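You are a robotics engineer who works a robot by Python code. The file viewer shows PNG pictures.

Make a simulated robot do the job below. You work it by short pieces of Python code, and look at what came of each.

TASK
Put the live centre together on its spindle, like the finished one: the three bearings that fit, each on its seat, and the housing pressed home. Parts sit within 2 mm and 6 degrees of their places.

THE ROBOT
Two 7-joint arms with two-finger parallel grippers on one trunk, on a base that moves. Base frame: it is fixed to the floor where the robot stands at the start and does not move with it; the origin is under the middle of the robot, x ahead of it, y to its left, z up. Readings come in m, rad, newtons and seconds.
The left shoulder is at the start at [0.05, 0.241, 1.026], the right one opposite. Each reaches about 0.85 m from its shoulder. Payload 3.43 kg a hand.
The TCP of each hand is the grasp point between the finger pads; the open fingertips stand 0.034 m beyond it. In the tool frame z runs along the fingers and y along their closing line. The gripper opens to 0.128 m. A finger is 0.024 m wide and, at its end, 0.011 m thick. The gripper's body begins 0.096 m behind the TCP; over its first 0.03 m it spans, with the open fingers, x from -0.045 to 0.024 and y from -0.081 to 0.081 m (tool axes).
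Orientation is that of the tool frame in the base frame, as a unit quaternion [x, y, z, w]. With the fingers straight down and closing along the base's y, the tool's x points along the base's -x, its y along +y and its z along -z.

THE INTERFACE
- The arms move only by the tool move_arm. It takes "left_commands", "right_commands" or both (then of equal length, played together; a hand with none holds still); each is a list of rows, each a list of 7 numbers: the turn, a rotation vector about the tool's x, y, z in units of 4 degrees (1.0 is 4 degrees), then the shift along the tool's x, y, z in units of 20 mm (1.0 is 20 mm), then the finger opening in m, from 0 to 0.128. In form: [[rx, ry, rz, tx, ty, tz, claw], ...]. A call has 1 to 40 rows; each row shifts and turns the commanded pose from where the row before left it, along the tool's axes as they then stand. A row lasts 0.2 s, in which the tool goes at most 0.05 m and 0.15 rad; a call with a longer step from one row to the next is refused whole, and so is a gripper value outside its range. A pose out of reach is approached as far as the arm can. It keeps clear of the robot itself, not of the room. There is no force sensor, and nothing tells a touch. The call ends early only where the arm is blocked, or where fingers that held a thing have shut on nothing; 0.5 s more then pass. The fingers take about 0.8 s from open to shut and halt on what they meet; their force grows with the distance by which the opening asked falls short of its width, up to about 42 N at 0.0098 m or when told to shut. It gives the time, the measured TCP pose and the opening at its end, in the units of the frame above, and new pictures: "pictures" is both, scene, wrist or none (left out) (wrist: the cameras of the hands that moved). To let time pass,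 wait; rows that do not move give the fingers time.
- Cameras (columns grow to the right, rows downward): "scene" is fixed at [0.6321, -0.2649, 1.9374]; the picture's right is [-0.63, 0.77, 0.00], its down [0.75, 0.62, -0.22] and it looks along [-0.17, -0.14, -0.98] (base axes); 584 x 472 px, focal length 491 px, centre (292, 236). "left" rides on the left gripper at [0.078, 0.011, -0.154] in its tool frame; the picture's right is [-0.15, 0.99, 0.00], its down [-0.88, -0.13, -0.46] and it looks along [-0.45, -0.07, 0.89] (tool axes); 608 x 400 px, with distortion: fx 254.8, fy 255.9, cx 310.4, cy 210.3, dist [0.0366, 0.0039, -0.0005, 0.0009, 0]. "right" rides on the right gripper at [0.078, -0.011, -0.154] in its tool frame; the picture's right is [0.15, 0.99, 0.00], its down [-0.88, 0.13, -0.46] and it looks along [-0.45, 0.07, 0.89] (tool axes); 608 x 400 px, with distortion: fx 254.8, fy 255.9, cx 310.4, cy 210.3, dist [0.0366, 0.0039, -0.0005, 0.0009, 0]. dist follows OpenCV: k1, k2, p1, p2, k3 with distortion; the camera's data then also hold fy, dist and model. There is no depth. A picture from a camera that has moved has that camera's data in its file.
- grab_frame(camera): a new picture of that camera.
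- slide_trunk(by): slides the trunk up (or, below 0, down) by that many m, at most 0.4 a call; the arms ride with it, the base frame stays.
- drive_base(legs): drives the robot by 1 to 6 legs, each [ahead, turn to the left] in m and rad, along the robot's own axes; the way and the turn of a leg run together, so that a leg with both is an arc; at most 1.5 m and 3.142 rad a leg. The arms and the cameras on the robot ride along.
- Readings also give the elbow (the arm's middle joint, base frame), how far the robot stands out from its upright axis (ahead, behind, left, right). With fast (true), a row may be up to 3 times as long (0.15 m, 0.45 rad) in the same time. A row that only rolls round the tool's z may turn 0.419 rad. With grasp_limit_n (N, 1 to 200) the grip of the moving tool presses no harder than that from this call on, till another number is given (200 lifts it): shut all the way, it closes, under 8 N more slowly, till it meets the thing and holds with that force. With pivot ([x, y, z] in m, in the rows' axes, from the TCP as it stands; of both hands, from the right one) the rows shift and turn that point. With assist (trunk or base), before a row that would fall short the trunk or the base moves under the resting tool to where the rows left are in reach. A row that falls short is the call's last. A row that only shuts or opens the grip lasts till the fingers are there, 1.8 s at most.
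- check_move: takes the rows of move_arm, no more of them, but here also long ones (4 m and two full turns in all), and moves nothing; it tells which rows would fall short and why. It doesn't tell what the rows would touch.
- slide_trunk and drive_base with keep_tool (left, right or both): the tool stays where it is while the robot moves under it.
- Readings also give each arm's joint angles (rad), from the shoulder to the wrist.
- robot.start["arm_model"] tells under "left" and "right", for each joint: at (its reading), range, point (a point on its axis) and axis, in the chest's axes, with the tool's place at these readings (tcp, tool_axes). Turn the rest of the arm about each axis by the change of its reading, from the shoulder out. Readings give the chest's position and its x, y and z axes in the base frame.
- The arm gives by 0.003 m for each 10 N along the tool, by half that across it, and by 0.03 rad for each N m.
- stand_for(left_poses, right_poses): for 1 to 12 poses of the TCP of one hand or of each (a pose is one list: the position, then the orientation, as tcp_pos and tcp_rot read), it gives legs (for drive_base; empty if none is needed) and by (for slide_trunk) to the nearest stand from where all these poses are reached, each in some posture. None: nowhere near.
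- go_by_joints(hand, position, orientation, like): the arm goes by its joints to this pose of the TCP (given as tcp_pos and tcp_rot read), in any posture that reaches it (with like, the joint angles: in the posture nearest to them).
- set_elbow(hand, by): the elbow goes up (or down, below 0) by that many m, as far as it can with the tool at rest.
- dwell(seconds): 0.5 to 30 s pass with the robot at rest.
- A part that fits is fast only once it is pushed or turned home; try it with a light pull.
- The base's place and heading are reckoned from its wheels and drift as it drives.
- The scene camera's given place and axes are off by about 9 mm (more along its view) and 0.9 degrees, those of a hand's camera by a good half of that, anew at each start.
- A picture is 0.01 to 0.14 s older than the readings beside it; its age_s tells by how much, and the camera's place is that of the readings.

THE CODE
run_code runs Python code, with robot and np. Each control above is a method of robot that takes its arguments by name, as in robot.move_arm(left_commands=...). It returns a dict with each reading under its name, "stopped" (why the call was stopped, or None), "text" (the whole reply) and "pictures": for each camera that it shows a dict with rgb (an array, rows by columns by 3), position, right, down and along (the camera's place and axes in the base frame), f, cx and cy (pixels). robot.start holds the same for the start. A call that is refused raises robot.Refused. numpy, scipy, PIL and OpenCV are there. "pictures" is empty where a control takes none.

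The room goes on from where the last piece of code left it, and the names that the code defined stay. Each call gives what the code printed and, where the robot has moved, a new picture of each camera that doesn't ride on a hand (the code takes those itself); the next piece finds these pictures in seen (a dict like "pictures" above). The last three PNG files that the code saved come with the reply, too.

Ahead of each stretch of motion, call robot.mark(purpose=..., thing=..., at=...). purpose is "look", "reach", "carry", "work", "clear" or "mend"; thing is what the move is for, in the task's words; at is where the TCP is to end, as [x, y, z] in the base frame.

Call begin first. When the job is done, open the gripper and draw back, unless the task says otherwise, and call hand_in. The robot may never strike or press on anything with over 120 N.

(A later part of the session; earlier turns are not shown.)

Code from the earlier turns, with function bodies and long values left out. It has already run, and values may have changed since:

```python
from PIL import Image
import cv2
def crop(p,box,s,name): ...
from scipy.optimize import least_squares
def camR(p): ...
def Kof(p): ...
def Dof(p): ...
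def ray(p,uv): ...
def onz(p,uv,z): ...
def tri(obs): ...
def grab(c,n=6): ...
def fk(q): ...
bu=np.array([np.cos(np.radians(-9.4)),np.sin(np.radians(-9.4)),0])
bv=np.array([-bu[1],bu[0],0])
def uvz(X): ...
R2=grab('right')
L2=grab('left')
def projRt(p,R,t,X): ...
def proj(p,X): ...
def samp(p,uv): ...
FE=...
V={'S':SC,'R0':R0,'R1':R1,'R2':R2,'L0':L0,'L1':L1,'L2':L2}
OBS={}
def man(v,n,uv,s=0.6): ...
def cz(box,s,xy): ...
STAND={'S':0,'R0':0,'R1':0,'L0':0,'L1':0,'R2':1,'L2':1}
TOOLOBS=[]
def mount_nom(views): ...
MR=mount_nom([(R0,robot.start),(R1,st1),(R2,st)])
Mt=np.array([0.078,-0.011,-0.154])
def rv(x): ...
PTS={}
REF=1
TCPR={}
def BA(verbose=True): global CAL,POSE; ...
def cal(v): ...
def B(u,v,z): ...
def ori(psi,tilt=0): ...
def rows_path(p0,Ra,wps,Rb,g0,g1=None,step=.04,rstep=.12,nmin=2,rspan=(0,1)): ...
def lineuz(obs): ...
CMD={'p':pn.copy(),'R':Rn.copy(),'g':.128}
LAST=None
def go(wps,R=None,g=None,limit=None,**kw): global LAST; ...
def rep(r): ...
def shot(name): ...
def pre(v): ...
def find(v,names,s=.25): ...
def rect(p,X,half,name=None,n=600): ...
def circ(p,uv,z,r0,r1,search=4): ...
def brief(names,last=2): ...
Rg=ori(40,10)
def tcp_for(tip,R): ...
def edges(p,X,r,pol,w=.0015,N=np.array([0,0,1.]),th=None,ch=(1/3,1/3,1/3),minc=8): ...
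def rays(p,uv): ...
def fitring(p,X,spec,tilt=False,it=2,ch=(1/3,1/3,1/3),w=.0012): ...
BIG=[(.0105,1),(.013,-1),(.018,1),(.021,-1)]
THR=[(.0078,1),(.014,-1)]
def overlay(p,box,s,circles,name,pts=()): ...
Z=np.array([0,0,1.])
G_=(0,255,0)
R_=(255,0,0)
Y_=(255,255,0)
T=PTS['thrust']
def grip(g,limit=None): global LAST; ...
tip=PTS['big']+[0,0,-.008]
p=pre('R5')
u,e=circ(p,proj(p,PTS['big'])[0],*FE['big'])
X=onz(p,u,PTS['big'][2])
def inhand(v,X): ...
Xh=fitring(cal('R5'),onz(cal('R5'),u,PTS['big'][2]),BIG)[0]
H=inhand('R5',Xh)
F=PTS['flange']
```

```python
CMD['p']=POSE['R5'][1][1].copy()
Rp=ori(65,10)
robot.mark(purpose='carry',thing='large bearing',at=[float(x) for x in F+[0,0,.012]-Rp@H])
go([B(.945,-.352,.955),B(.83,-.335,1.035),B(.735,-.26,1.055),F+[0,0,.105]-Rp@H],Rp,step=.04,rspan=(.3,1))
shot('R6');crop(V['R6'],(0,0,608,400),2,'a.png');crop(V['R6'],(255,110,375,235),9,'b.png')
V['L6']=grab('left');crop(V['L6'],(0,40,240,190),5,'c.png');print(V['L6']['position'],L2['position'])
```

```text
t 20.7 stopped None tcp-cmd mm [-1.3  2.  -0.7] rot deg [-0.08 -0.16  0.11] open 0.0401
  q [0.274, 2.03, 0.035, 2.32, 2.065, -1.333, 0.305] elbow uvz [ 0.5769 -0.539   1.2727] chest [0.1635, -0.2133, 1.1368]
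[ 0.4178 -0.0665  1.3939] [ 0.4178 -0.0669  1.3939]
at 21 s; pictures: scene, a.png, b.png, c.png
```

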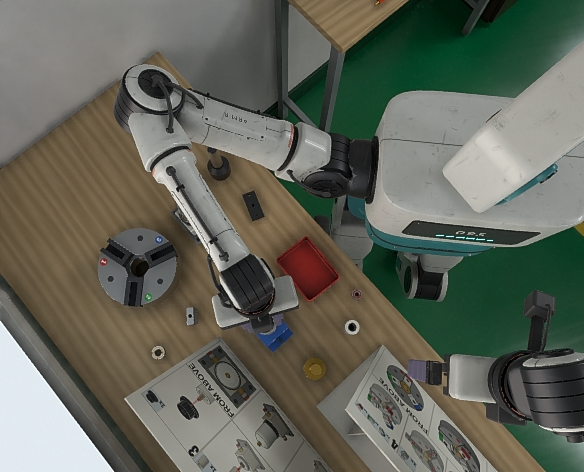

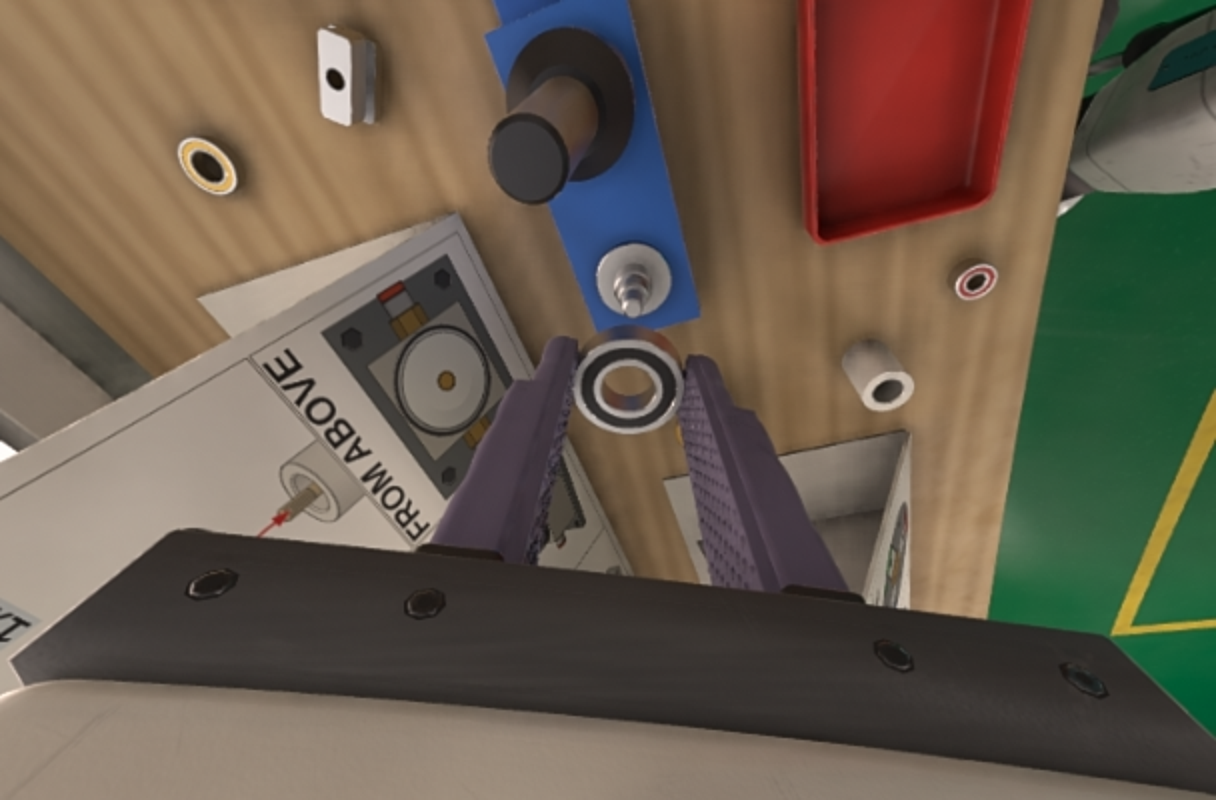

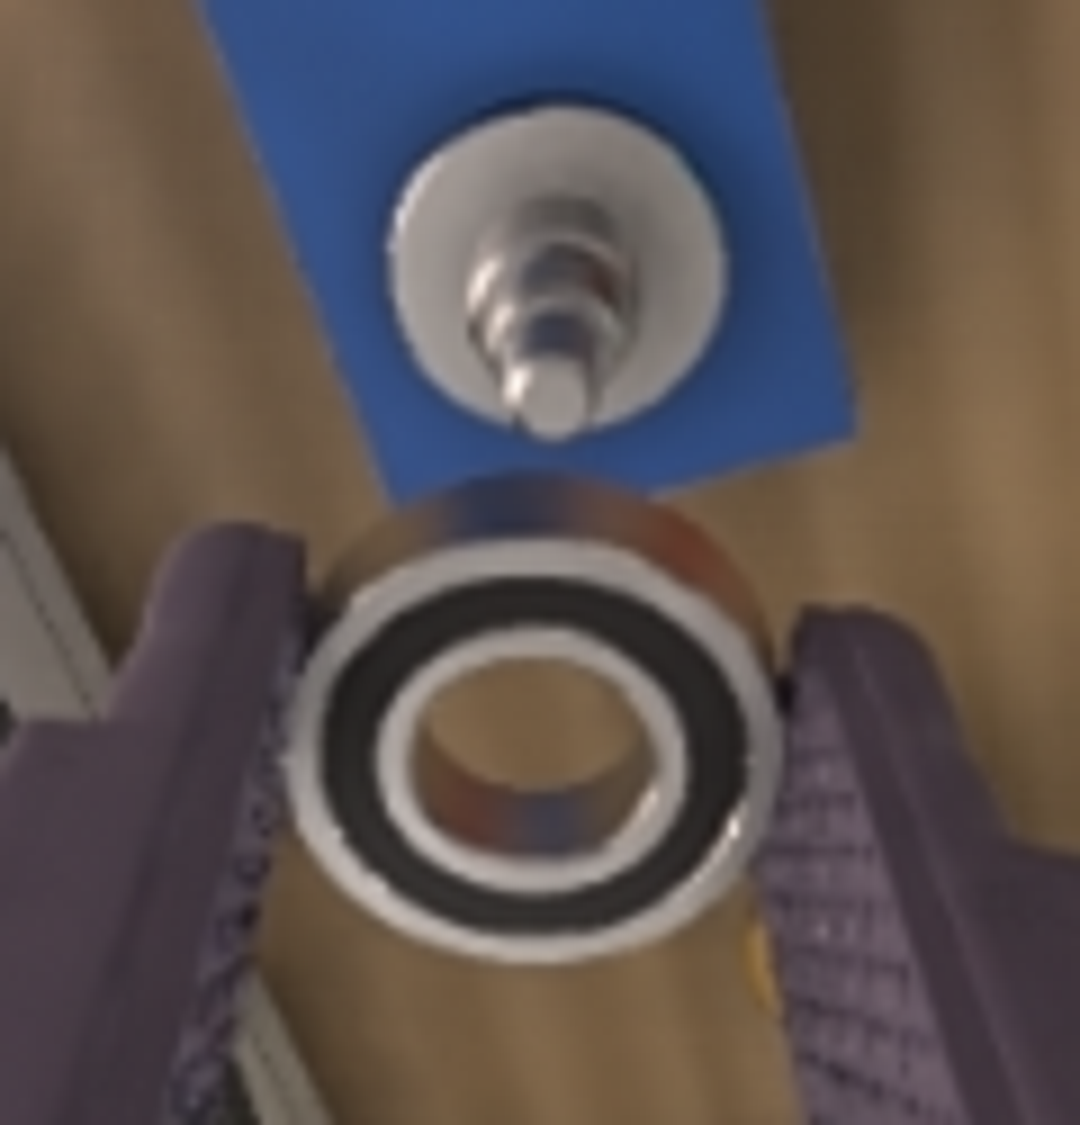

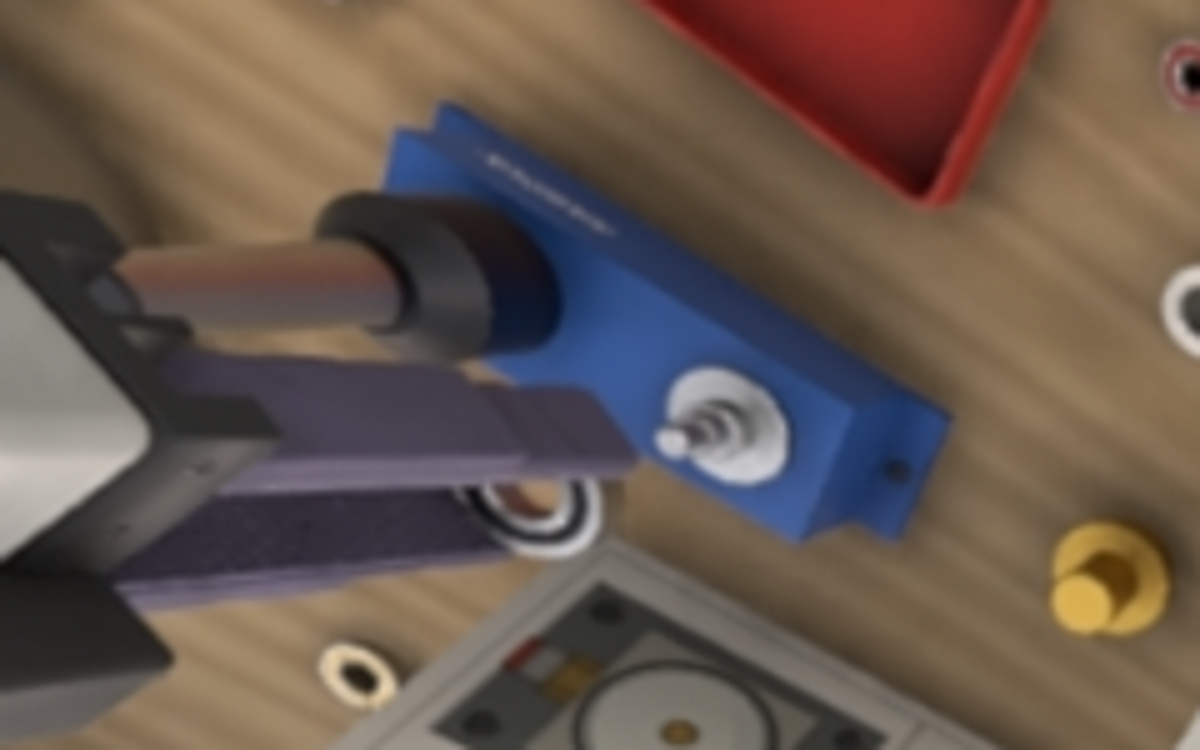

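```python
import inspect
find('R6',['thrust','blk','red','white'],.15)
def ringobs(v,n,spec,s=.15,w=.0025,p=None,X=None):
    p=(cal(v) if v in POSE else pre(v)) if p is None else p
    X,d,N,e=fitring(p,PTS[n] if X is None else X,spec,it=3,w=w);OBS[v][n]=(proj(p,X)[0],s);print(v,n,OBS[v][n][0].round(2),d.round(2),round(e,2))
FL=[(.021,-1,(1,0,0))]
ringobs('R6','flange',FL,.12)
for v,s in [('R2',.2),('L2',.3),('S',.2),('R1',.4)]: ringobs(v,'flange',FL,s,w=.0035)
p=pre('R6');ringobs('R6','ftop',[(.0095,0)],.4,w=.001,X=onz(p,(263.7,78.5),PTS['ftop'][2]))
man('R6','cdot',(222.7,190.2),.4);man('R6','stop',cz((255,110),9,(555,405)),.4)
man('R6','k1',cz((255,110),9,(857,434)),.35);man('R2','k1',cz((290,70),9,(872,772)),.4);man('L2','k1',cz((0,40),5,(853,407)),.5);man('S','k1',cz((190,220),6,(588,648)),.6)
EQ=[('h1','h2',2,0,.0002),('h1','h3',2,0,.0002),('l1','l2',2,0,.0002),('l1','l3',2,0,.0002),('h1','l1',2,0,.0007),('b1','b2',2,0,.0003),('big','thrust',2,.003,.0004),('stop','flange',0,0,.0002),('stop','flange',1,0,.0002)]
def BA(verbose=True):
    global CAL,POSE
    views=list(OBS);names=[n for n in sorted({n for v in views for n in OBS[v]}) if sum(n in OBS[v] for v in views)>=2]
    for n in names:
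        if n not in PTS: PTS[n]=tri([(V[v],OBS[v][n][0]) for v in views if n in OBS[v]])[0]
    stands=[s for s in sorted(set(STAND.values())) if s!=REF]
    idx={};sig=[];x0=[]
    def add(k,s,x=None):
        idx[k]=slice(len(sig),len(sig)+len(s));sig.extend(s);x0.extend(np.zeros(len(s)) if x is None else x)
    add('R',[.009]*3+[.005]*3);add('L',[.009]*3+[.005]*3);add('S',[.016]*3+[.009,.009,.015]);add('fw',[.004]);add('fz',[.0007])
    for s in stands: add(('st',s),[.01,.01,.03,.0004,.0005,.0005])
    for v in views:
        if v[0]!='S': add(('v',v),[.0012]*3+[.0005]*3)
    for n in names: add(('p',n),[1.]*3,PTS[n])
    sig=np.array(sig);x0=np.array(x0);CR={v:camR(V[v]) for v in views}
    def pose(x,v,tool=False):
        R=CR[v];t=V[v]['position']
        if v[0]!='S':
            e=x[idx[('v',v)]];R=rv(e[:3])@R;t=t+e[3:]
        if tool: R=R@MR.T;t=t-R@Mt
        else: m=x[idx[v[0]]];t=t+R@m[3:];R=R@rv(m[:3])
        if STAND[v]!=REF and tool!='raw':
            d=x[idx[('st',STAND[v])]];Zr=rv([d[4],d[5],d[2]]);c=np.array([.16,-.2,1.1]);R=Zr@R;t=Zr@(t-c)+c+[d[0],d[1],d[3]]
        return R,t
    def res(x,show=False):
        out=[(x-x0)/sig]
        for v in views:
            ns=[n for n in OBS[v] if n in names]
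            if v in TCPR: out.append((pose(x,v,'raw')[1]-TCPR[v])/.0007)
            if not ns: continue
            R,t=pose(x,v);e=projRt(V[v],R,t,np.array([x[idx[('p',n)]] for n in ns]))-np.array([OBS[v][n][0] for n in ns])
            w=e/np.array([OBS[v][n][1] for n in ns])[:,None];nn=np.linalg.norm(w,axis=1,keepdims=True)
            out.append((w/(1+(nn/2.5)**2)**.25).ravel())
            if show: print(v,len(ns),'rms %.2f'%np.sqrt((e**2).mean()),[(n,k.round(1)) for n,k in zip(ns,e) if np.hypot(*k)>.5],(x[idx[('v',v)]]*1e3).round(1) if v[0]!='S' else '')
        m=x[idx['R']]
        for (sx,y,z),uv in TOOLOBS:
            e=projRt(R2,MR@rv(m[:3]),Mt+MR@m[3:],np.array([sx*(.010+x[idx['fw']][0]),y,z+x[idx['fz']][0]]))[0]-uv;out.append(e/.5)
            if show: print('tip',e.round(1))
        out.append(np.array([(x[idx[('p',a)]][k]-x[idx[('p',b)]][k]-o)/s for a,b,k,o,s in EQ if a in names and b in names]))
        return np.concatenate(out)
    xi=x0.copy()
    for k in idx:
        if k in CAL and k[0]!='p' and len(CAL[k])==len(xi[idx[k]]): xi[idx[k]]=CAL[k]
    s=least_squares(res,xi,x_scale=np.minimum(sig,.005),method='lm',xtol=1e-6,ftol=1e-5)
    x=s.x;C=np.sqrt(np.diag(np.linalg.inv(s.jac.T@s.jac)))
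    for n in names: PTS[n]=x[idx[('p',n)]].copy()
    CAL={k:x[idx[k]].copy() for k in idx};POSE={v:(pose(x,v),pose(x,v,True)) for v in views}
    if verbose:
        res(x,True)
        for k in idx:
            if k[0]!='v': print(k,(x[idx[k]]*1e3).round(1),'+-',(C[idx[k]]*1e3).round(1))
BA()
F=PTS['flange'];Rt,tt=POSE['R6'][1];H=inhand('R5',fitring(cal('R5'),PTS['big'],BIG)[0]);print(H)
print(tt+Rt@H,fitring(cal('R6'),tt+Rt@H,BIG,True))
for v in ['R6','R2','S']: print(v,'red',fitring(cal(v),PTS['red'],[(.0047,1),(.011,-1)],w=.0018))
for v in ['R0','R2','S']: print(v,'blue',fitring(cal(v),PTS['blue'],[(.0055,1),(.015,-1,(0,0,1))],w=.002))
overlay(cal('R6'),(292,116,342,166),20,[(F,.021,G_),(F+.012*Z,.0097,R_),(F+.021*Z,.0072,G_),(F+.031*Z,.0047,R_)],'a.png')
Image.fromarray(np.hstack([rect(cal('R6'),PTS['red'],.02,n=400),rect(cal('R2'),PTS['blue'],.02,n=400),rect(cal('R6'),PTS['stop'],.02,n=400)])).save('b.png')
```

```text
R6 thrust [103.3  83.1] [0.1 0.2] 15.8
R6 blk [167.2  39.4] [0.3 0. ] 4.9
R6 red [487.6 140.7] [ 0.3 -0.1] 16.3
R6 white [443.3 195.2] [ 0.1 -0.3] 14.9
R6 flange [316.32 140.27] [39.62] 0.3
R2 flange [364.15 153.24] [39.99] 0.37
L2 flange [145.68 125.15] [40.1] 0.43
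S flange [266.74 324.22] [40.12] 0.46
R1 flange [342.42 273.27] [40.08] 0.64
R6 ftop [263.8   80.09] [19.92] 0.07
S 21 rms 0.30 [('b1', array([0.9, 0.9])), ('ctop', array([0.6, 0.1])), ('k1', array([ 0.1, -1.1]))] 
R0 3 rms 0.11 [] [ 0.5 -0.1  0.3 -0.   0.3  0.4]
L0 5 rms 0.06 [] [ 0.5  0.2  0.1 -0.1  0.2 -0.1]
R2 19 rms 0.48 [('ctop', array([-0.5,  0. ])), ('cbot', array([0.1, 0.6])), ('stop', array([2.7, 0.7])), ('k1', array([-0.4,  0.4]))] [ 0.7 -0.   0.3 -0.2  0.4  0.4]
L2 12 rms 0.22 [('cdot', array([-0.6,  0.4]))] [ 0.5  0.2  0.7 -0.   0.2  0. ]
R1 6 rms 0.08 [] [ 0.2 -0.1  0.5 -0.5  0.4 -0.1]
L1 9 rms 0.13 [] [-1.   0.  -0.9 -0.1 -0.3  0.1]
R3 5 rms 0.06 [] [-0.3  1.1  0.9 -0.6  0.  -0.3]
R4 2 rms 0.03 [] [ 0.9  0.1 -0.1 -0.1  0.7  0.2]
R5 1 rms 0.00 [] [ 0.4  0.   0.3 -0.1  0.6  0.1]
R6 9 rms 0.09 [] [ 0.1 -0.2 -0.4 -0.4  0.5  0.3]
tip [ 0.2 -0. ]
tip [ 0.1 -0.2]
tip [-0.   0.1]
tip [-0.3  0.2]
R [-4.7 -8.5  2.9 -1.9  0.9  7.1] +- [1.7 1.8 1.5 0.4 0.5 0.8]
L [ 6.6  1.8  3.7 -1.2 -1.7 -1.1] +- [2.3 3.  2.2 1.8 1.4 1.7]
S [-7.1 12.9  8.5 15.1 -1.8  4.1] +- [3.8 3.2 2.5 3.6 4.1 2. ]
fw [1.8] +- [0.2]
fz [-0.3] +- [0.7]
('st', 0) [-7.3 -2.3 15.4  0.  -0.  -0.1] +- [1.2 1.1 1.8 0.4 0.5 0.5]
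('p', 'b1') [ 593.  -428.9  856.8] +- [0.6 0.7 1.4]
('p', 'b2') [ 618.6 -265.   856.8] +- [0.7 0.8 1.4]
('p', 'big') [ 895.5 -498.4  858.1] +- [0.6 0.5 1.2]
('p', 'blk') [ 703.1 -444.8  872.6] +- [0.4 0.5 1.1]
('p', 'blue') [ 531.3 -471.   857.2] +- [0.5 0.7 1.3]
('p', 'cbot') [ 697.4 -371.   852.3] +- [1.  1.  2.5]
('p', 'cdot') [ 740.  -300.7  907.9] +- [0.6 0.7 1.2]
('p', 'ctop') [ 846.4 -393.3 1111.1] +- [1.6 0.9 2.3]
('p', 'flange') [ 612.6 -305.3  901.9] +- [0.5 0.6 1.2]
('p', 'ftop') [ 599.5 -388.5 1025.6] +- [0.5 0.5 1.3]
('p', 'h1') [ 646.5 -631.   904.1] +- [0.6 0.6 1.4]
('p', 'h2') [ 749.6 -618.8  904.1] +- [0.6 0.6 1.4]
('p', 'h3') [ 687.4 -535.5  904.1] +- [0.5 0.6 1.4]
('p', 'k1') [ 588.1 -269.1  898.2] +- [0.6 0.8 1.5]
('p', 'l1') [ 732.8 -655.   904.4] +- [0.6 0.6 1.3]
('p', 'l2') [ 727.4 -532.2  904.4] +- [0.4 0.4 1.3]
('p', 'l3') [ 623.6 -598.3  904.4] +- [0.5 0.6 1.3]
('p', 'pl') [ 428.7 -504.8  855.5] +- [0.7 0.8 1.4]
('p', 'red') [ 437.2 -198.2  859.6] +- [0.8 1.  1.3]
('p', 'stop') [ 612.6 -305.2  936.3] +- [0.5 0.7 1.3]
('p', 'thrust') [ 805.8 -448.5  855.1] +- [0.4 0.6 1.1]
('p', 'white') [ 502.7 -165.1  889.4] +- [0.7 0.9 1.3]
[-0.0036  0.0002  0.028 ]
[ 0.6137 -0.3048  1.0044] (array([ 0.6137, -0.305 ,  1.0044]), array([20.7792, 26.0073, 35.7293, 41.6833]), array([-0.7234, -1.1463]), np.float64(0.20974492236663742))
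R6 red (array([ 0.4371, -0.198 ,  0.8596]), array([ 9.7472, 22.3771]), array([0., 0.]), np.float64(0.23099218920508216))
R2 red (array([ 0.4371, -0.1982,  0.8596]), array([ 8.6289, 22.911 ]), array([0., 0.]), np.float64(0.23661959098955007))
S red (array([ 0.4372, -0.1986,  0.8596]), array([ 8.3568, 22.661 ]), array([0., 0.]), np.float64(0.19303464477880442))
R0 blue (array([ 0.5318, -0.4713,  0.8572]), array([10.6995, 32.5695]), array([0., 0.]), np.float64(0.24636586759453608))
R2 blue (array([ 0.5313, -0.4709,  0.8572]), array([11.3083, 31.6644]), array([0., 0.]), np.float64(0.26840091115066456))
S blue (array([ 0.5313, -0.4708,  0.8572]), array([10.8501, 31.7844]), array([0., 0.]), np.float64(0.3612570355719192))
at 21 s; pictures: a.png, b.png
```

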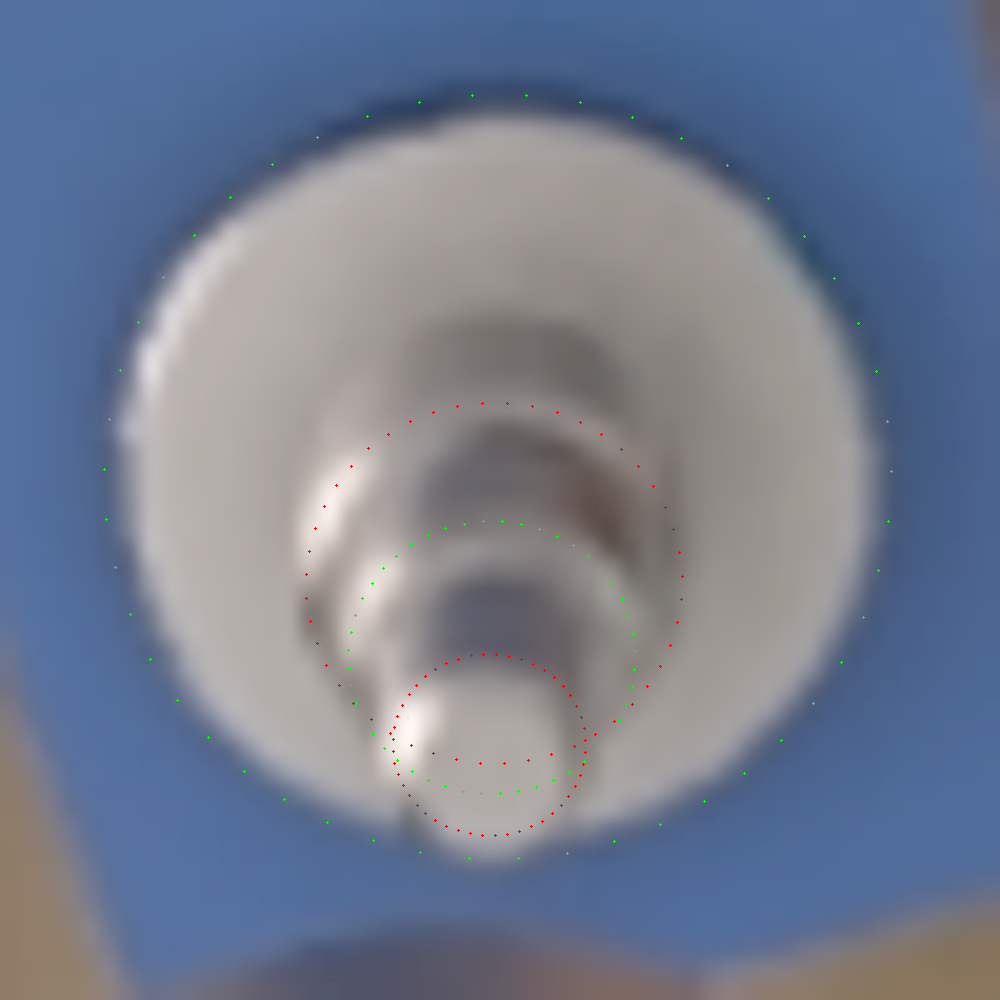

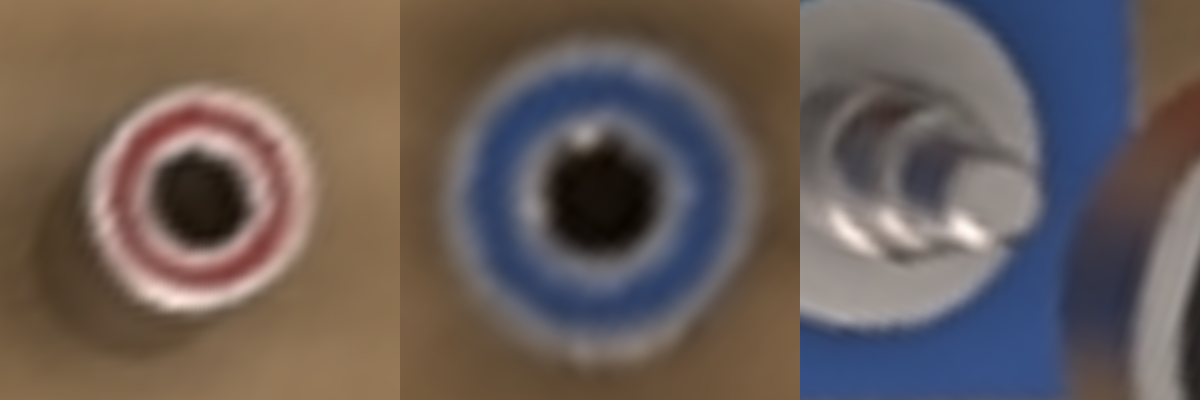

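```python
del OBS['R2']['stop']
def shift(d,**kw): return go([CMD['p']+np.array(d)],**kw)
Xr=fitring(cal('R6'),tt+Rt@H,BIG)[0]
CMD['p']=tt.copy()
shift(PTS['stop']-Xr,step=.02)
shot('R7');crop(V['R7'],(0,0,608,400),2,'a.png')
find('R7',['thrust','red','white'],.15);brief(['flange','stop'],1)
Rt,tt=POSE['R7'][1];Xr=fitring(cal('R7'),tt+Rt@H,BIG,True);print(tt+Rt@H,Xr);F=PTS['flange']
overlay(cal('R7'),(280,160,350,225),15,[(PTS['stop'],.004,R_),(Xr[0],.0104,G_)],'b.png',[Xr[0]])
```

```text
t 22.1 stopped None tcp-cmd mm [ 0.1  0.  -0.1] rot deg [-0.08  0.09  0.21] open 0.0401
  q [0.208, 1.97, -0.129, 2.41, 1.843, -1.18, 0.379] elbow uvz [ 0.5917 -0.5364  1.258 ] chest [0.1636, -0.2134, 1.1374]
R7 thrust [49.3 99.8] [-2.3  0.3] 24.9
R7 red [521.9 167.4] [-0.7 -0.4] 19.9
R7 white [466.7 231.5] [-0.8 -0.2] 17.3
R7 3 rms 0.05 [] [ 0.6  1.  -0.7 -0.4  0.3 -0.4]
R [-4.8 -9.2  3.2 -1.7  0.9  7.1] +- [1.6 1.7 1.3 0.4 0.5 0.8]
('st', 0) [-7.  -2.3 15.6  0.  -0.  -0.1] +- [1.1 1.  1.8 0.4 0.5 0.5]
('p', 'flange') [ 612.8 -305.5  902.1] +- [0.4 0.6 1.2]
('p', 'stop') [ 612.8 -305.5  936.7] +- [0.4 0.6 1.3]
[ 0.6127 -0.305   0.9366] (array([ 0.6127, -0.3051,  0.9366]), array([20.7855, 26.0546, 35.91  , 41.6883]), array([-0.3688, -0.7094]), np.float64(0.21269561601870993))
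at 22 s; pictures: scene, a.png, b.png
```

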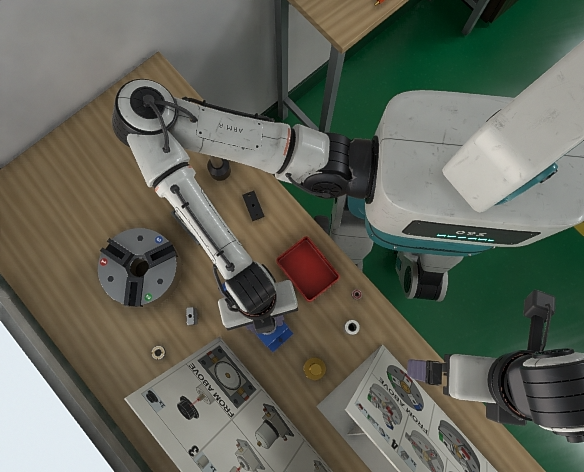

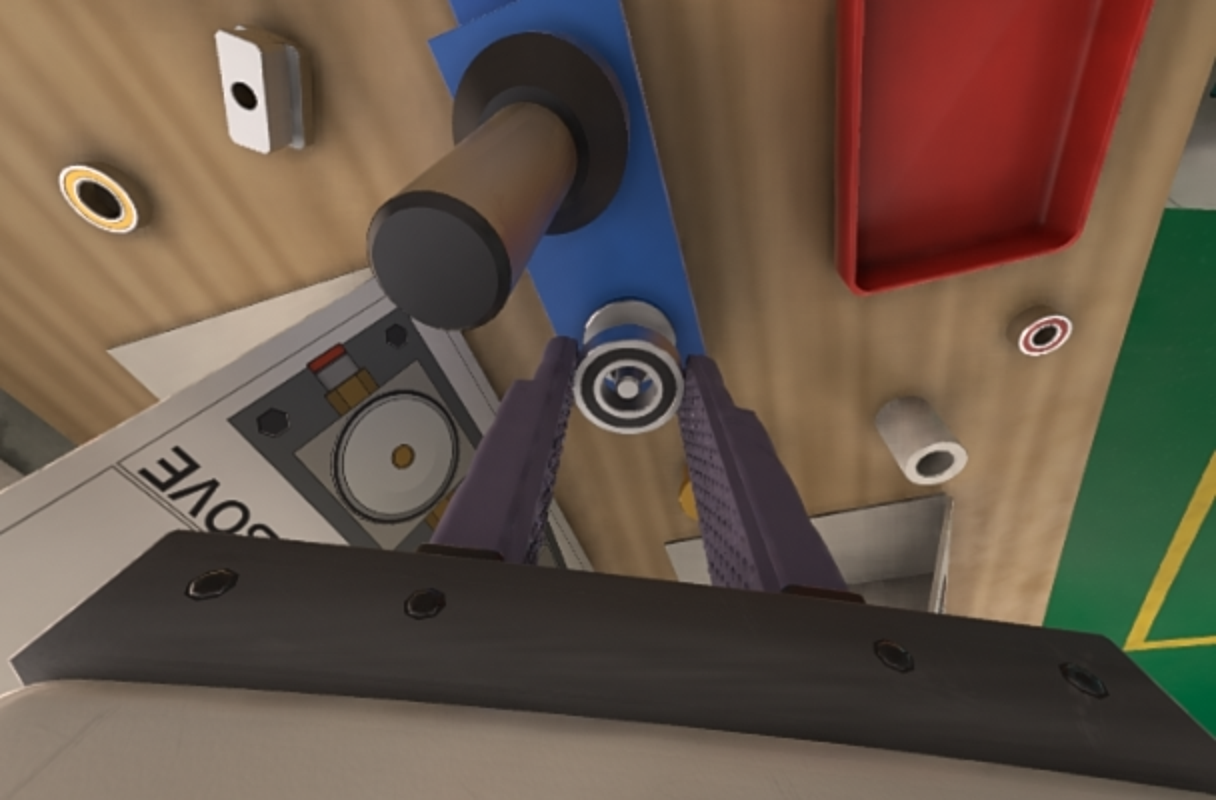

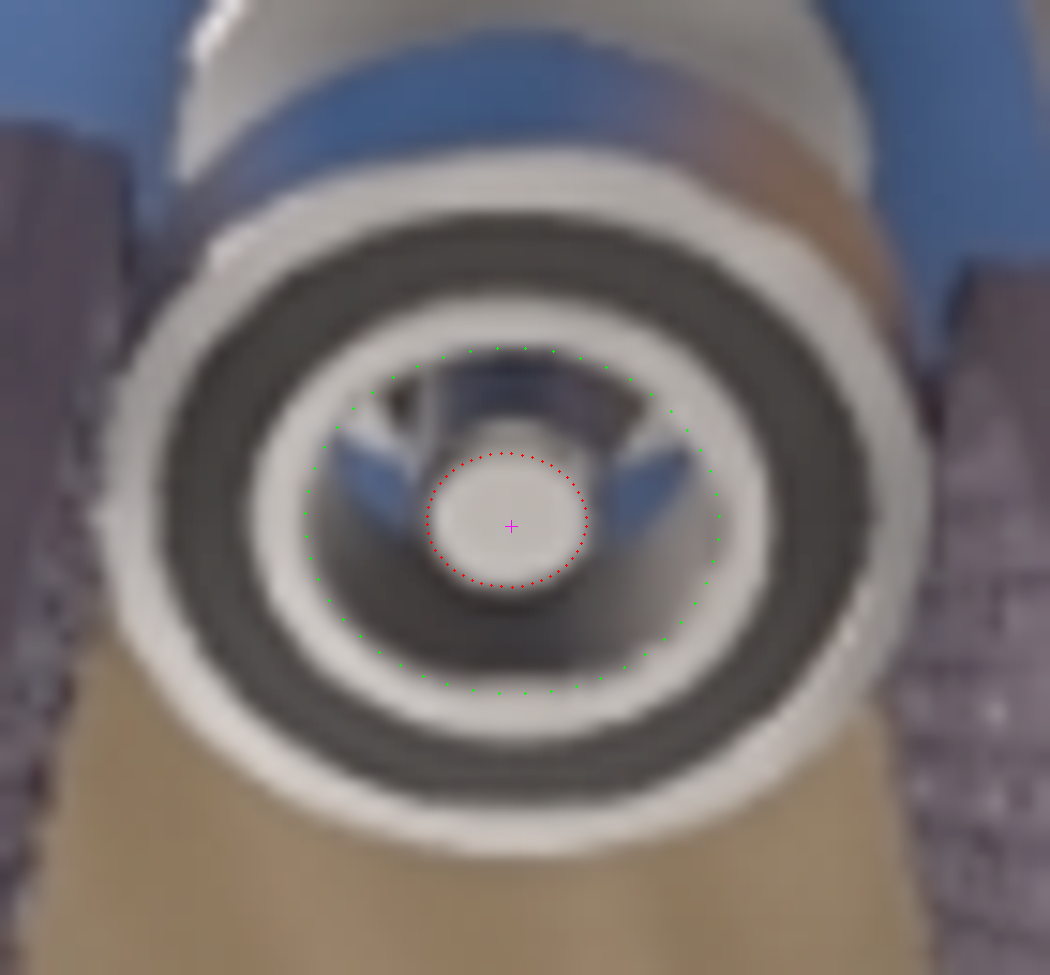

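```python
ringobs('R7','stop',[(.004,-1)],.15,w=.001)
find('R7',['blk'],.15);ringobs('R7','ftop',[(.00995,0)],.5,w=.0006)
FE['cdot']=None
brief(['flange','stop','ftop'],1)
Rt,tt=POSE['R7'][1];Xr=fitring(cal('R7'),tt+Rt@H,BIG[1:3])[0];F=PTS['flange']
d=F+.012*Z-Xr;print(d)
CMD['p']=tt.copy()
robot.mark(purpose='work',thing='large bearing',at=[float(x) for x in tt+d])
shift(d-.0015*Z,step=.005)
shot('R8');crop(V['R8'],(0,0,608,400),2,'a.png')
find('R8',['blk','red','white'],.15);brief(['flange'],1);ringobs('R8','stop',[(.004,-1)],.3,w=.001)
Rt,tt=POSE['R8'][1];F=PTS['flange'];print(tt+Rt@H-F,fitring(cal('R8'),F+.012*Z,BIG[1:3],True),F)
overlay(cal('R8'),(280,160,350,230),15,[(PTS['stop'],.004,R_),(F+.012*Z,.018,G_),(F,.021,Y_)],'b.png')
```

```text
R7 stop [313.42 194.28] [7.86] 0.07
R7 blk [121.7  47.6] [-1.5  0.1] 7.3
R7 ftop [219.91 132.91] [20.1] 0.12
R7 6 rms 0.05 [] [ 1.   1.  -0.6 -0.4  0.2 -0.5]
R [-5.  -9.1  3.3 -1.8  0.9  7.1] +- [1.6 1.6 1.2 0.4 0.5 0.8]
('st', 0) [-7.  -2.3 15.7  0.  -0.  -0.1] +- [1.1 1.  1.8 0.4 0.5 0.5]
('p', 'flange') [ 612.8 -305.5  902.1] +- [0.4 0.5 1.2]
('p', 'ftop') [ 599.6 -388.5 1026. ] +- [0.4 0.4 1.1]
('p', 'stop') [ 612.7 -305.5  936.6] +- [0.4 0.6 1.1]
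[ 0.0001 -0.0004 -0.0225]
t 23.8 stopped None tcp-cmd mm [-0.2  1.   1.3] rot deg [-0.22 -0.12  0.23] open 0.0401
  q [0.171, 1.946, -0.178, 2.429, 1.752, -1.131, 0.408] elbow uvz [ 0.5977 -0.5349  1.2503] chest [0.1637, -0.2132, 1.1374]
R8 blk [100.9  50.9] [ 0.6 -0.1] 6.5
R8 red [539.1 179.5] [ 0.1 -0. ] 19.6
R8 white [478.2 247.3] [-0.2 -0.1] 18.1
R8 3 rms 0.04 [] [-0.1 -0.5  0.1 -0.1  0.1  0.3]
R [-5.1 -9.   3.4 -1.8  0.9  7.1] +- [1.5 1.6 1.1 0.4 0.5 0.8]
('st', 0) [-7.2 -2.2 15.6  0.  -0.  -0.1] +- [1.1 1.  1.8 0.4 0.5 0.5]
('p', 'flange') [ 612.7 -305.4  902.1] +- [0.4 0.5 1.1]
R8 stop [313.06 212.88] [7.66] 0.11
[0.0003 0.0002 0.0114] (array([ 0.6128, -0.3056,  0.9141]), array([26.0111, 35.8195]), array([-0.7157, -0.803 ]), np.float64(0.14470037648180561)) [ 0.6127 -0.3054  0.9021]
at 24 s; pictures: scene, a.png, b.png
```

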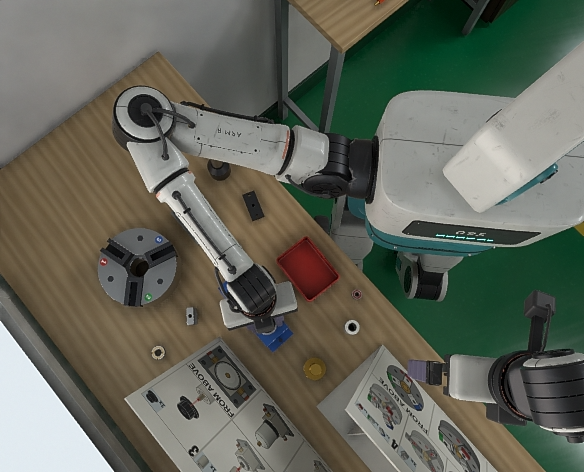

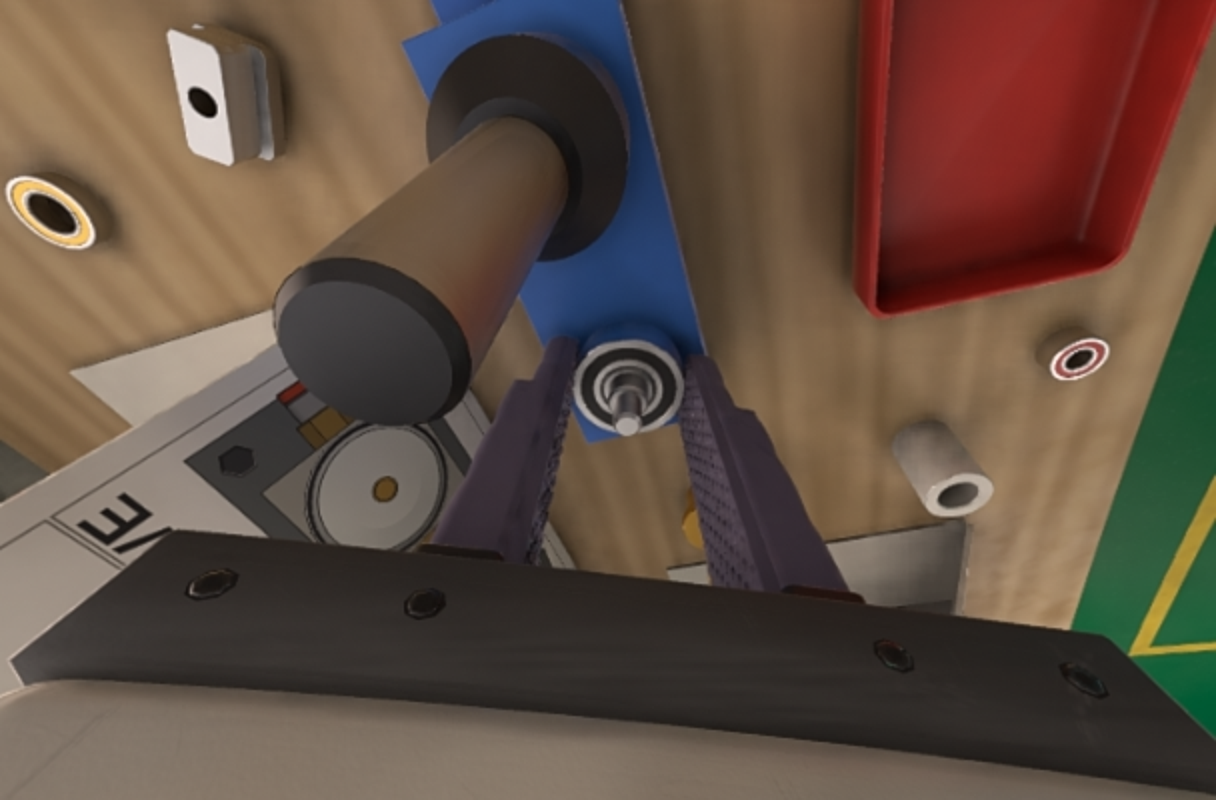

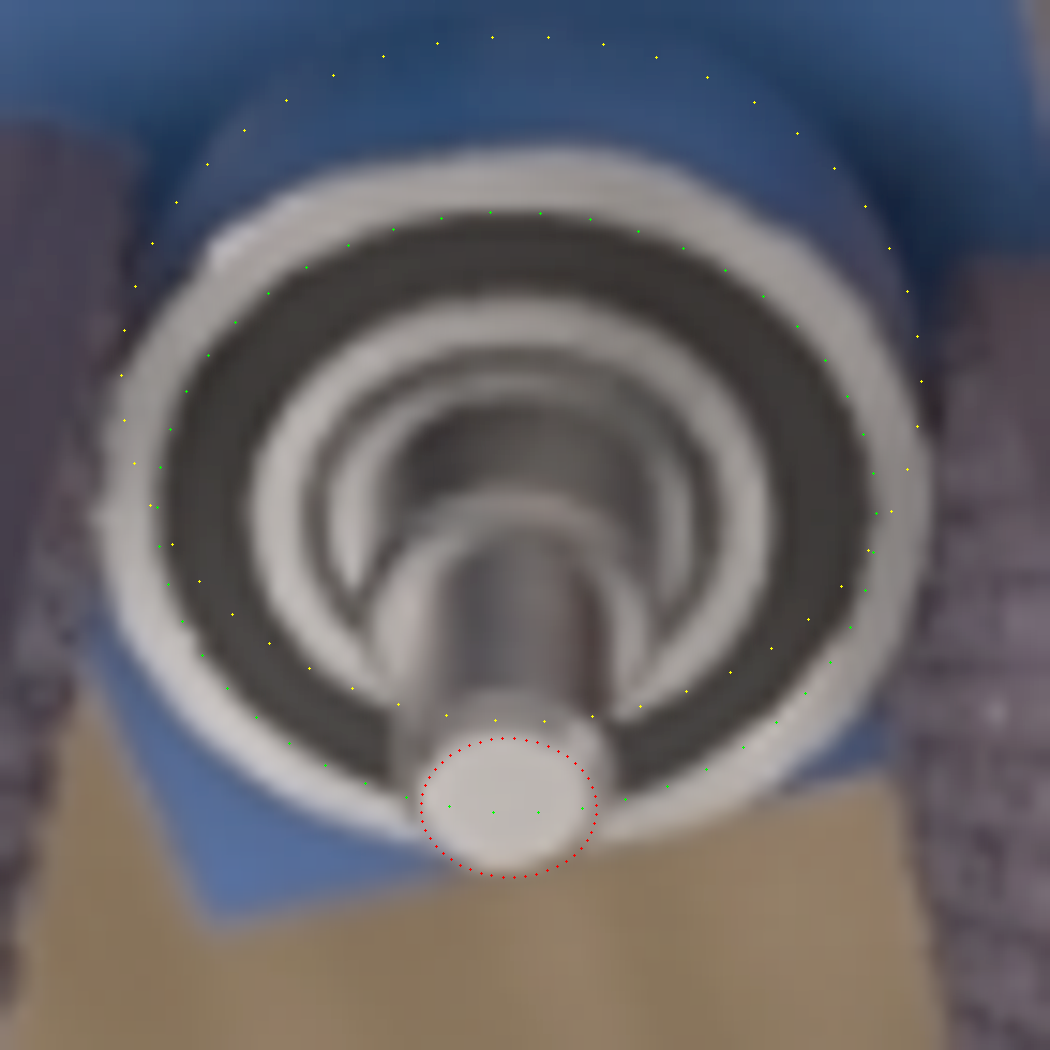

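```python
def boxp(x,y,z,n=5): return np.array(np.meshgrid(np.linspace(*x,n),np.linspace(*y,n),np.linspace(*z,n))).reshape(3,-1).T
def cylp(r,z):
    th=np.linspace(0,2*np.pi,20,endpoint=False);return np.array([[r*np.cos(a),r*np.sin(a),k] for a in th for k in np.linspace(*z,6)])
def handp(g): return np.vstack([boxp((-.012,.012),(g/2,g/2+.011),(.01,.034),3),boxp((-.012,.012),(-g/2,-g/2-.011),(.01,.034),3),boxp((-.012,.012),(g/2,g/2+.017),(-.096,.01)),boxp((-.012,.012),(-g/2,-g/2-.017),(-.096,.01)),boxp((-.026,.026),(-.075,.075),(-.14,-.096),8),boxp((-.05,-.02),(-.025,.025),(-.17,-.096)),cylp(.04,(-.2,-.14)),cylp(.052,(-.275,-.2)),boxp((.058,.10),(-.03,.008),(-.185,-.14))])
def clear(p0,Ra,rows,g):
    p=p0.copy();R=Ra.copy();Hp=handp(g);M=np.array([bu,bv,Z]).T;out={}
    a=uvz(PTS['cbot']);b=uvz(PTS['ctop'])
    cyl={'shank':(PTS['ftop'],.011),'finbody':(PTS['ftop']-.075*Z,.027),'white':(PTS['white'],.017),'chuck':(B(.782,-.473,.92),.088),'filter':(B(.622,-.483,1.03),.035)}
    for r in rows:
        for k in range(3):
            pp=p+R@np.array(r[3:6])*.02*(k+1)/3;RR=R@rv(np.array(r[:3])*np.radians(4)*(k+1)/3);W=pp+Hp@RR.T;Q=W@M
            e=(b-a)[[0,2]];t=np.clip((Q[:,[0,2]]-a[[0,2]])@e/(e@e),0,1);dd=np.linalg.norm(Q[:,[0,2]]-a[[0,2]]-t[:,None]*e,axis=1)
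            out['card']=min(out.get('card',9),np.hypot(dd,np.maximum(0,-.252-Q[:,1])).min())
            for n,(c,rad) in cyl.items():
                out[n]=min(out.get(n,9),np.hypot(np.maximum(0,np.linalg.norm(W[:,:2]-c[:2],axis=1)-rad),np.maximum(0,W[:,2]-c[2])).min())
        p,R=pp,RR
    return {k:round(float(v),3) for k,v in out.items()}
CMD['p']=tt-.001*Z
T=PTS['thrust'];Rg=ori(78,10)
wps=[tt+.05*Z,B(.70,-.215,1.045),B(.77,-.30,1.05),B(.84,-.335,1.0),tcp_for(T+.02*Z,Rg)]
rows=rows_path(CMD['p'],CMD['R'],wps,Rg,.05);rows2=rows_path(wps[-1],Rg,[tcp_for(T-.006*Z,Rg)],Rg,.05)
cl=clear(CMD['p'],CMD['R'],rows+rows2,.052);print(len(rows),cl)
assert min(cl.values())>.012
robot.mark(purpose='clear',thing='large bearing',at=[float(x) for x in tt])
grip(.052)
robot.mark(purpose='reach',thing='thrust bearing',at=[float(x) for x in tcp_for(T-.006*Z,Rg)])
go(wps,Rg,.052)
shot('R9');crop(V['R9'],(0,0,608,400),2,'a.png')
find('R9',['thrust'],.15)
print(proj(pre('R9'),[PTS[n] for n in ['blk','l2','h2','h3']]))
brief(['thrust'],1)
Lx=grab('left');crop(Lx,(100,90,200,160),10,'b.png')
```

```text
14 {'card': 0.028, 'shank': 0.018, 'finbody': 0.028, 'white': 0.126, 'chuck': 0.062, 'filter': 0.121}
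t 24.6 stopped None tcp-cmd mm [-1.1  0.9  0.6] rot deg [ 0.29 -0.11  0.18] open 0.0521
  q [0.162, 1.95, -0.169, 2.436, 1.745, -1.134, 0.419] elbow uvz [ 0.5985 -0.536   1.2496] chest [0.1635, -0.2133, 1.1374]
t 27.9 stopped None tcp-cmd mm [-0.2 -0.4  2.6] rot deg [-0.03 -0.16 -0.12] open 0.0521
  q [0.415, 1.623, -0.443, 1.56, 1.726, -1.403, -0.648] elbow uvz [ 0.6191 -0.5405  1.1524] chest [0.1636, -0.2133, 1.1368]
R9 thrust [315.8 173.8] [1.4 1.9] 16.4
[[ 454.6633  160.0442]
 [ 446.7473   22.7345]
 [ 392.3989 -495.3418]
 [ 562.4038  -24.7152]]
R9 1 rms 0.07 [] [-1.3 -0.4 -0.4  0.3 -0.9 -0.4]
R [-4.9 -8.6  3.3 -1.8  1.   6.5] +- [1.5 1.5 1.1 0.4 0.5 0.8]
('st', 0) [-6.9 -2.5 15.6  0.  -0.1 -0.1] +- [1.1 1.  1.8 0.4 0.5 0.5]
('p', 'thrust') [ 805.3 -448.6  856.2] +- [0.4 0.5 1. ]
at 28 s; pictures: scene, a.png, b.png
```

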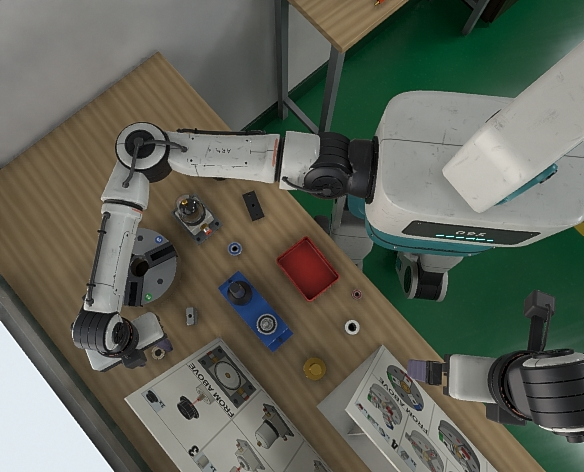

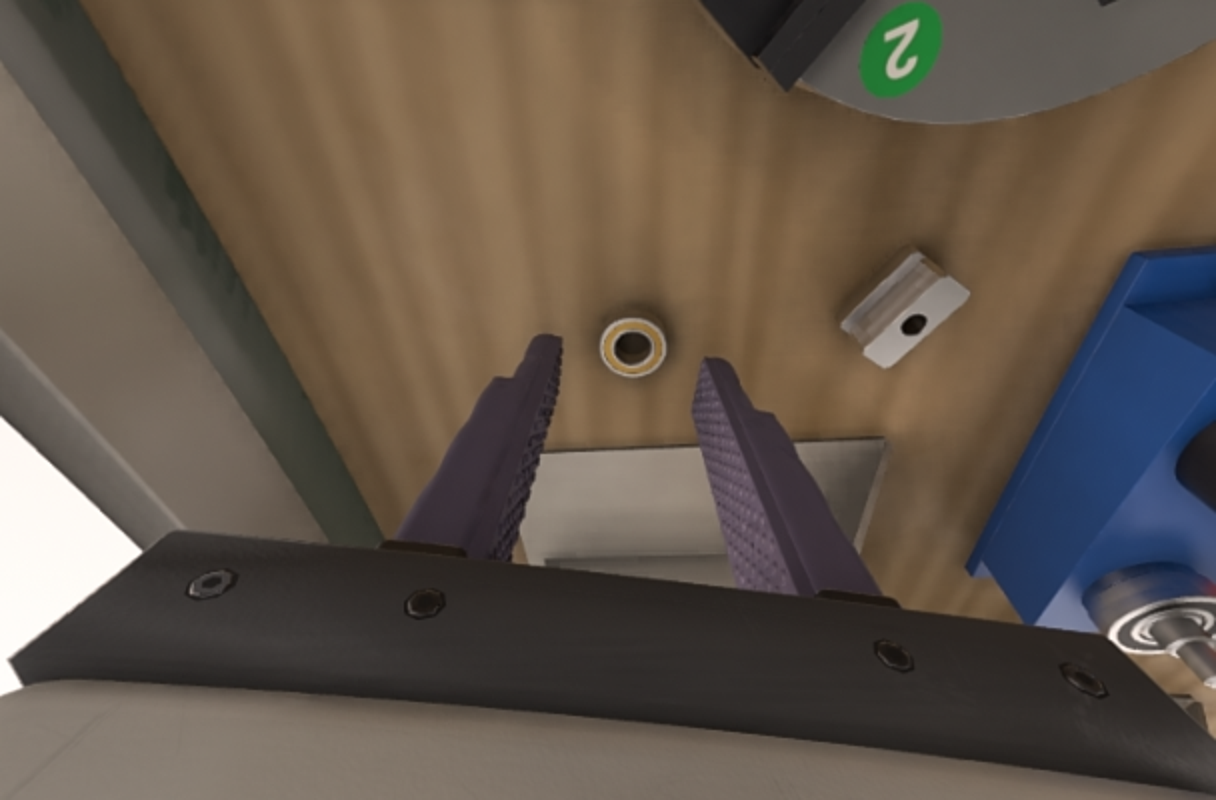

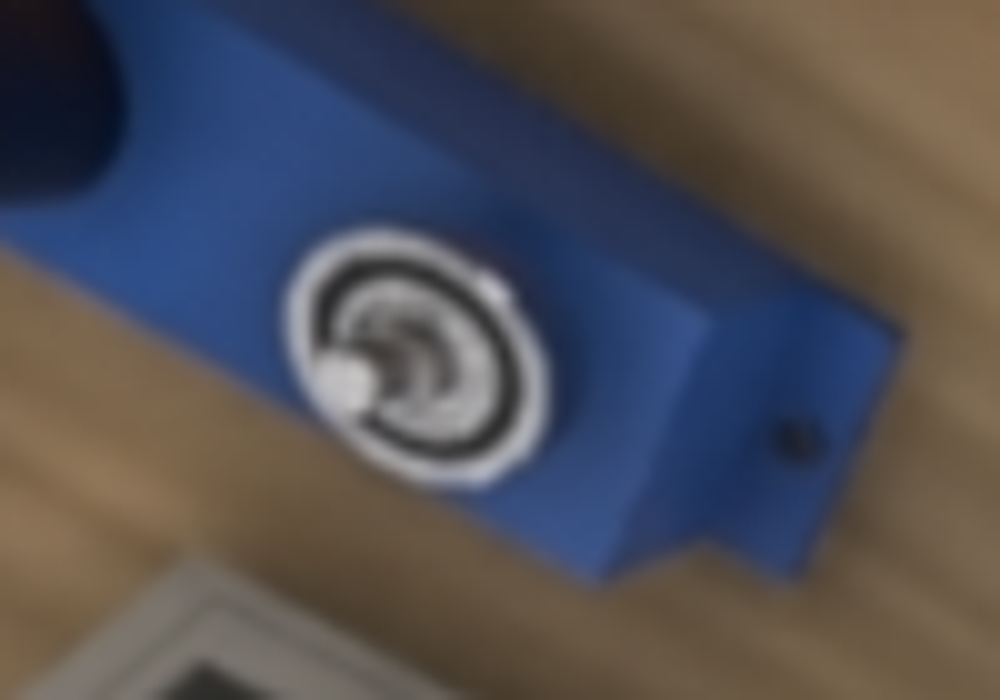

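```python
find('R9',['blk'],.15);find('R9',['l2'],.3);brief(['thrust','flange'],1)
T=PTS['thrust'];print(fitring(cal('R9'),T,THR,True))
Rt,tt=POSE['R9'][1];print((tt-CMD['p'])*1e3)
CMD['p']=tt.copy()
go([tcp_for(T-.0058*Z,Rg)],g=.044,step=.012)
grip(0.0,16)
shot('R10');crop(V['R10'],(0,0,608,400),2,'a.png')
find('R10',['blk'],.15);find('R10',['l2'],.3);brief(['thrust'],1)
T=PTS['thrust'];p=cal('R10');u,e=circ(p,proj(p,T)[0],T[2],.007,.013);Xh=fitring(p,onz(p,u,T[2]),THR,True);print(u,Xh)
H2=inhand('R10',onz(p,u,T[2]));print(H2)
crop(V['R10'],(275,160,355,230),13,'b.png')
```

```text
R9 blk [456.4 162. ] [1.3 1.6] 10.5
R9 l2 [449.6  25.6] [2.2 2.3] 6.7
R9 3 rms 0.05 [] [-1.3 -0.4 -0.4  0.4 -0.8 -0.6]
R [-4.8 -9.   3.3 -1.7  1.   6.5] +- [1.5 1.4 1.1 0.4 0.5 0.8]
('st', 0) [-6.8 -2.4 15.7  0.1 -0.1 -0.1] +- [1.1 1.  1.8 0.4 0.5 0.5]
('p', 'flange') [ 612.5 -305.7  902.9] +- [0.4 0.5 1.1]
('p', 'thrust') [ 805.3 -448.7  856.4] +- [0.4 0.4 1. ]
(array([ 0.8053, -0.4486,  0.8564]), array([15.5466, 27.8915]), array([-0.2189, -0.5245]), np.float64(0.16347964611624638))
[ 0.4577 -0.6452  2.3514]
t 28.9 stopped None tcp-cmd mm [-0.5  1.   1.7] rot deg [ 0.01  0.01 -0.06] open 0.0442
  q [0.382, 1.621, -0.492, 1.567, 1.724, -1.321, -0.649] elbow uvz [ 0.6225 -0.5407  1.1483] chest [0.163, -0.2132, 1.1369]
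t 30.7 stopped None tcp-cmd mm [-2.8 -0.1  1.4] rot deg [-0.09 -0.05 -0.05] open 0.0268
  q [0.382, 1.627, -0.496, 1.571, 1.73, -1.318, -0.649] elbow uvz [ 0.6194 -0.5401  1.151 ] chest [0.163, -0.2131, 1.1368]
R10 blk [469.7 180.9] [ 0.9 -0.3] 16.2
R10 l2 [470.6  28.7] [ 0.1 -0.4] 15.7
R10 2 rms 0.11 [] [-0.2 -0.5 -1.   0.1 -0.   0.2]
R [-4.3 -9.   3.5 -1.7  1.1  6.3] +- [1.4 1.4 1.1 0.4 0.5 0.8]
('st', 0) [-6.7 -2.5 15.7  0.1 -0.1 -0.1] +- [1.1 1.  1.8 0.4 0.5 0.5]
('p', 'thrust') [ 805.2 -448.9  856.6] +- [0.3 0.4 1. ]
[313.7815 191.4115] (array([ 0.8037, -0.4478,  0.8566]), array([15.3555, 27.4595]), array([-1.1606, -1.6264]), np.float64(0.15529443071344362))
[-0.0015 -0.      0.0291]
at 31 s; pictures: scene, a.png, b.png
```

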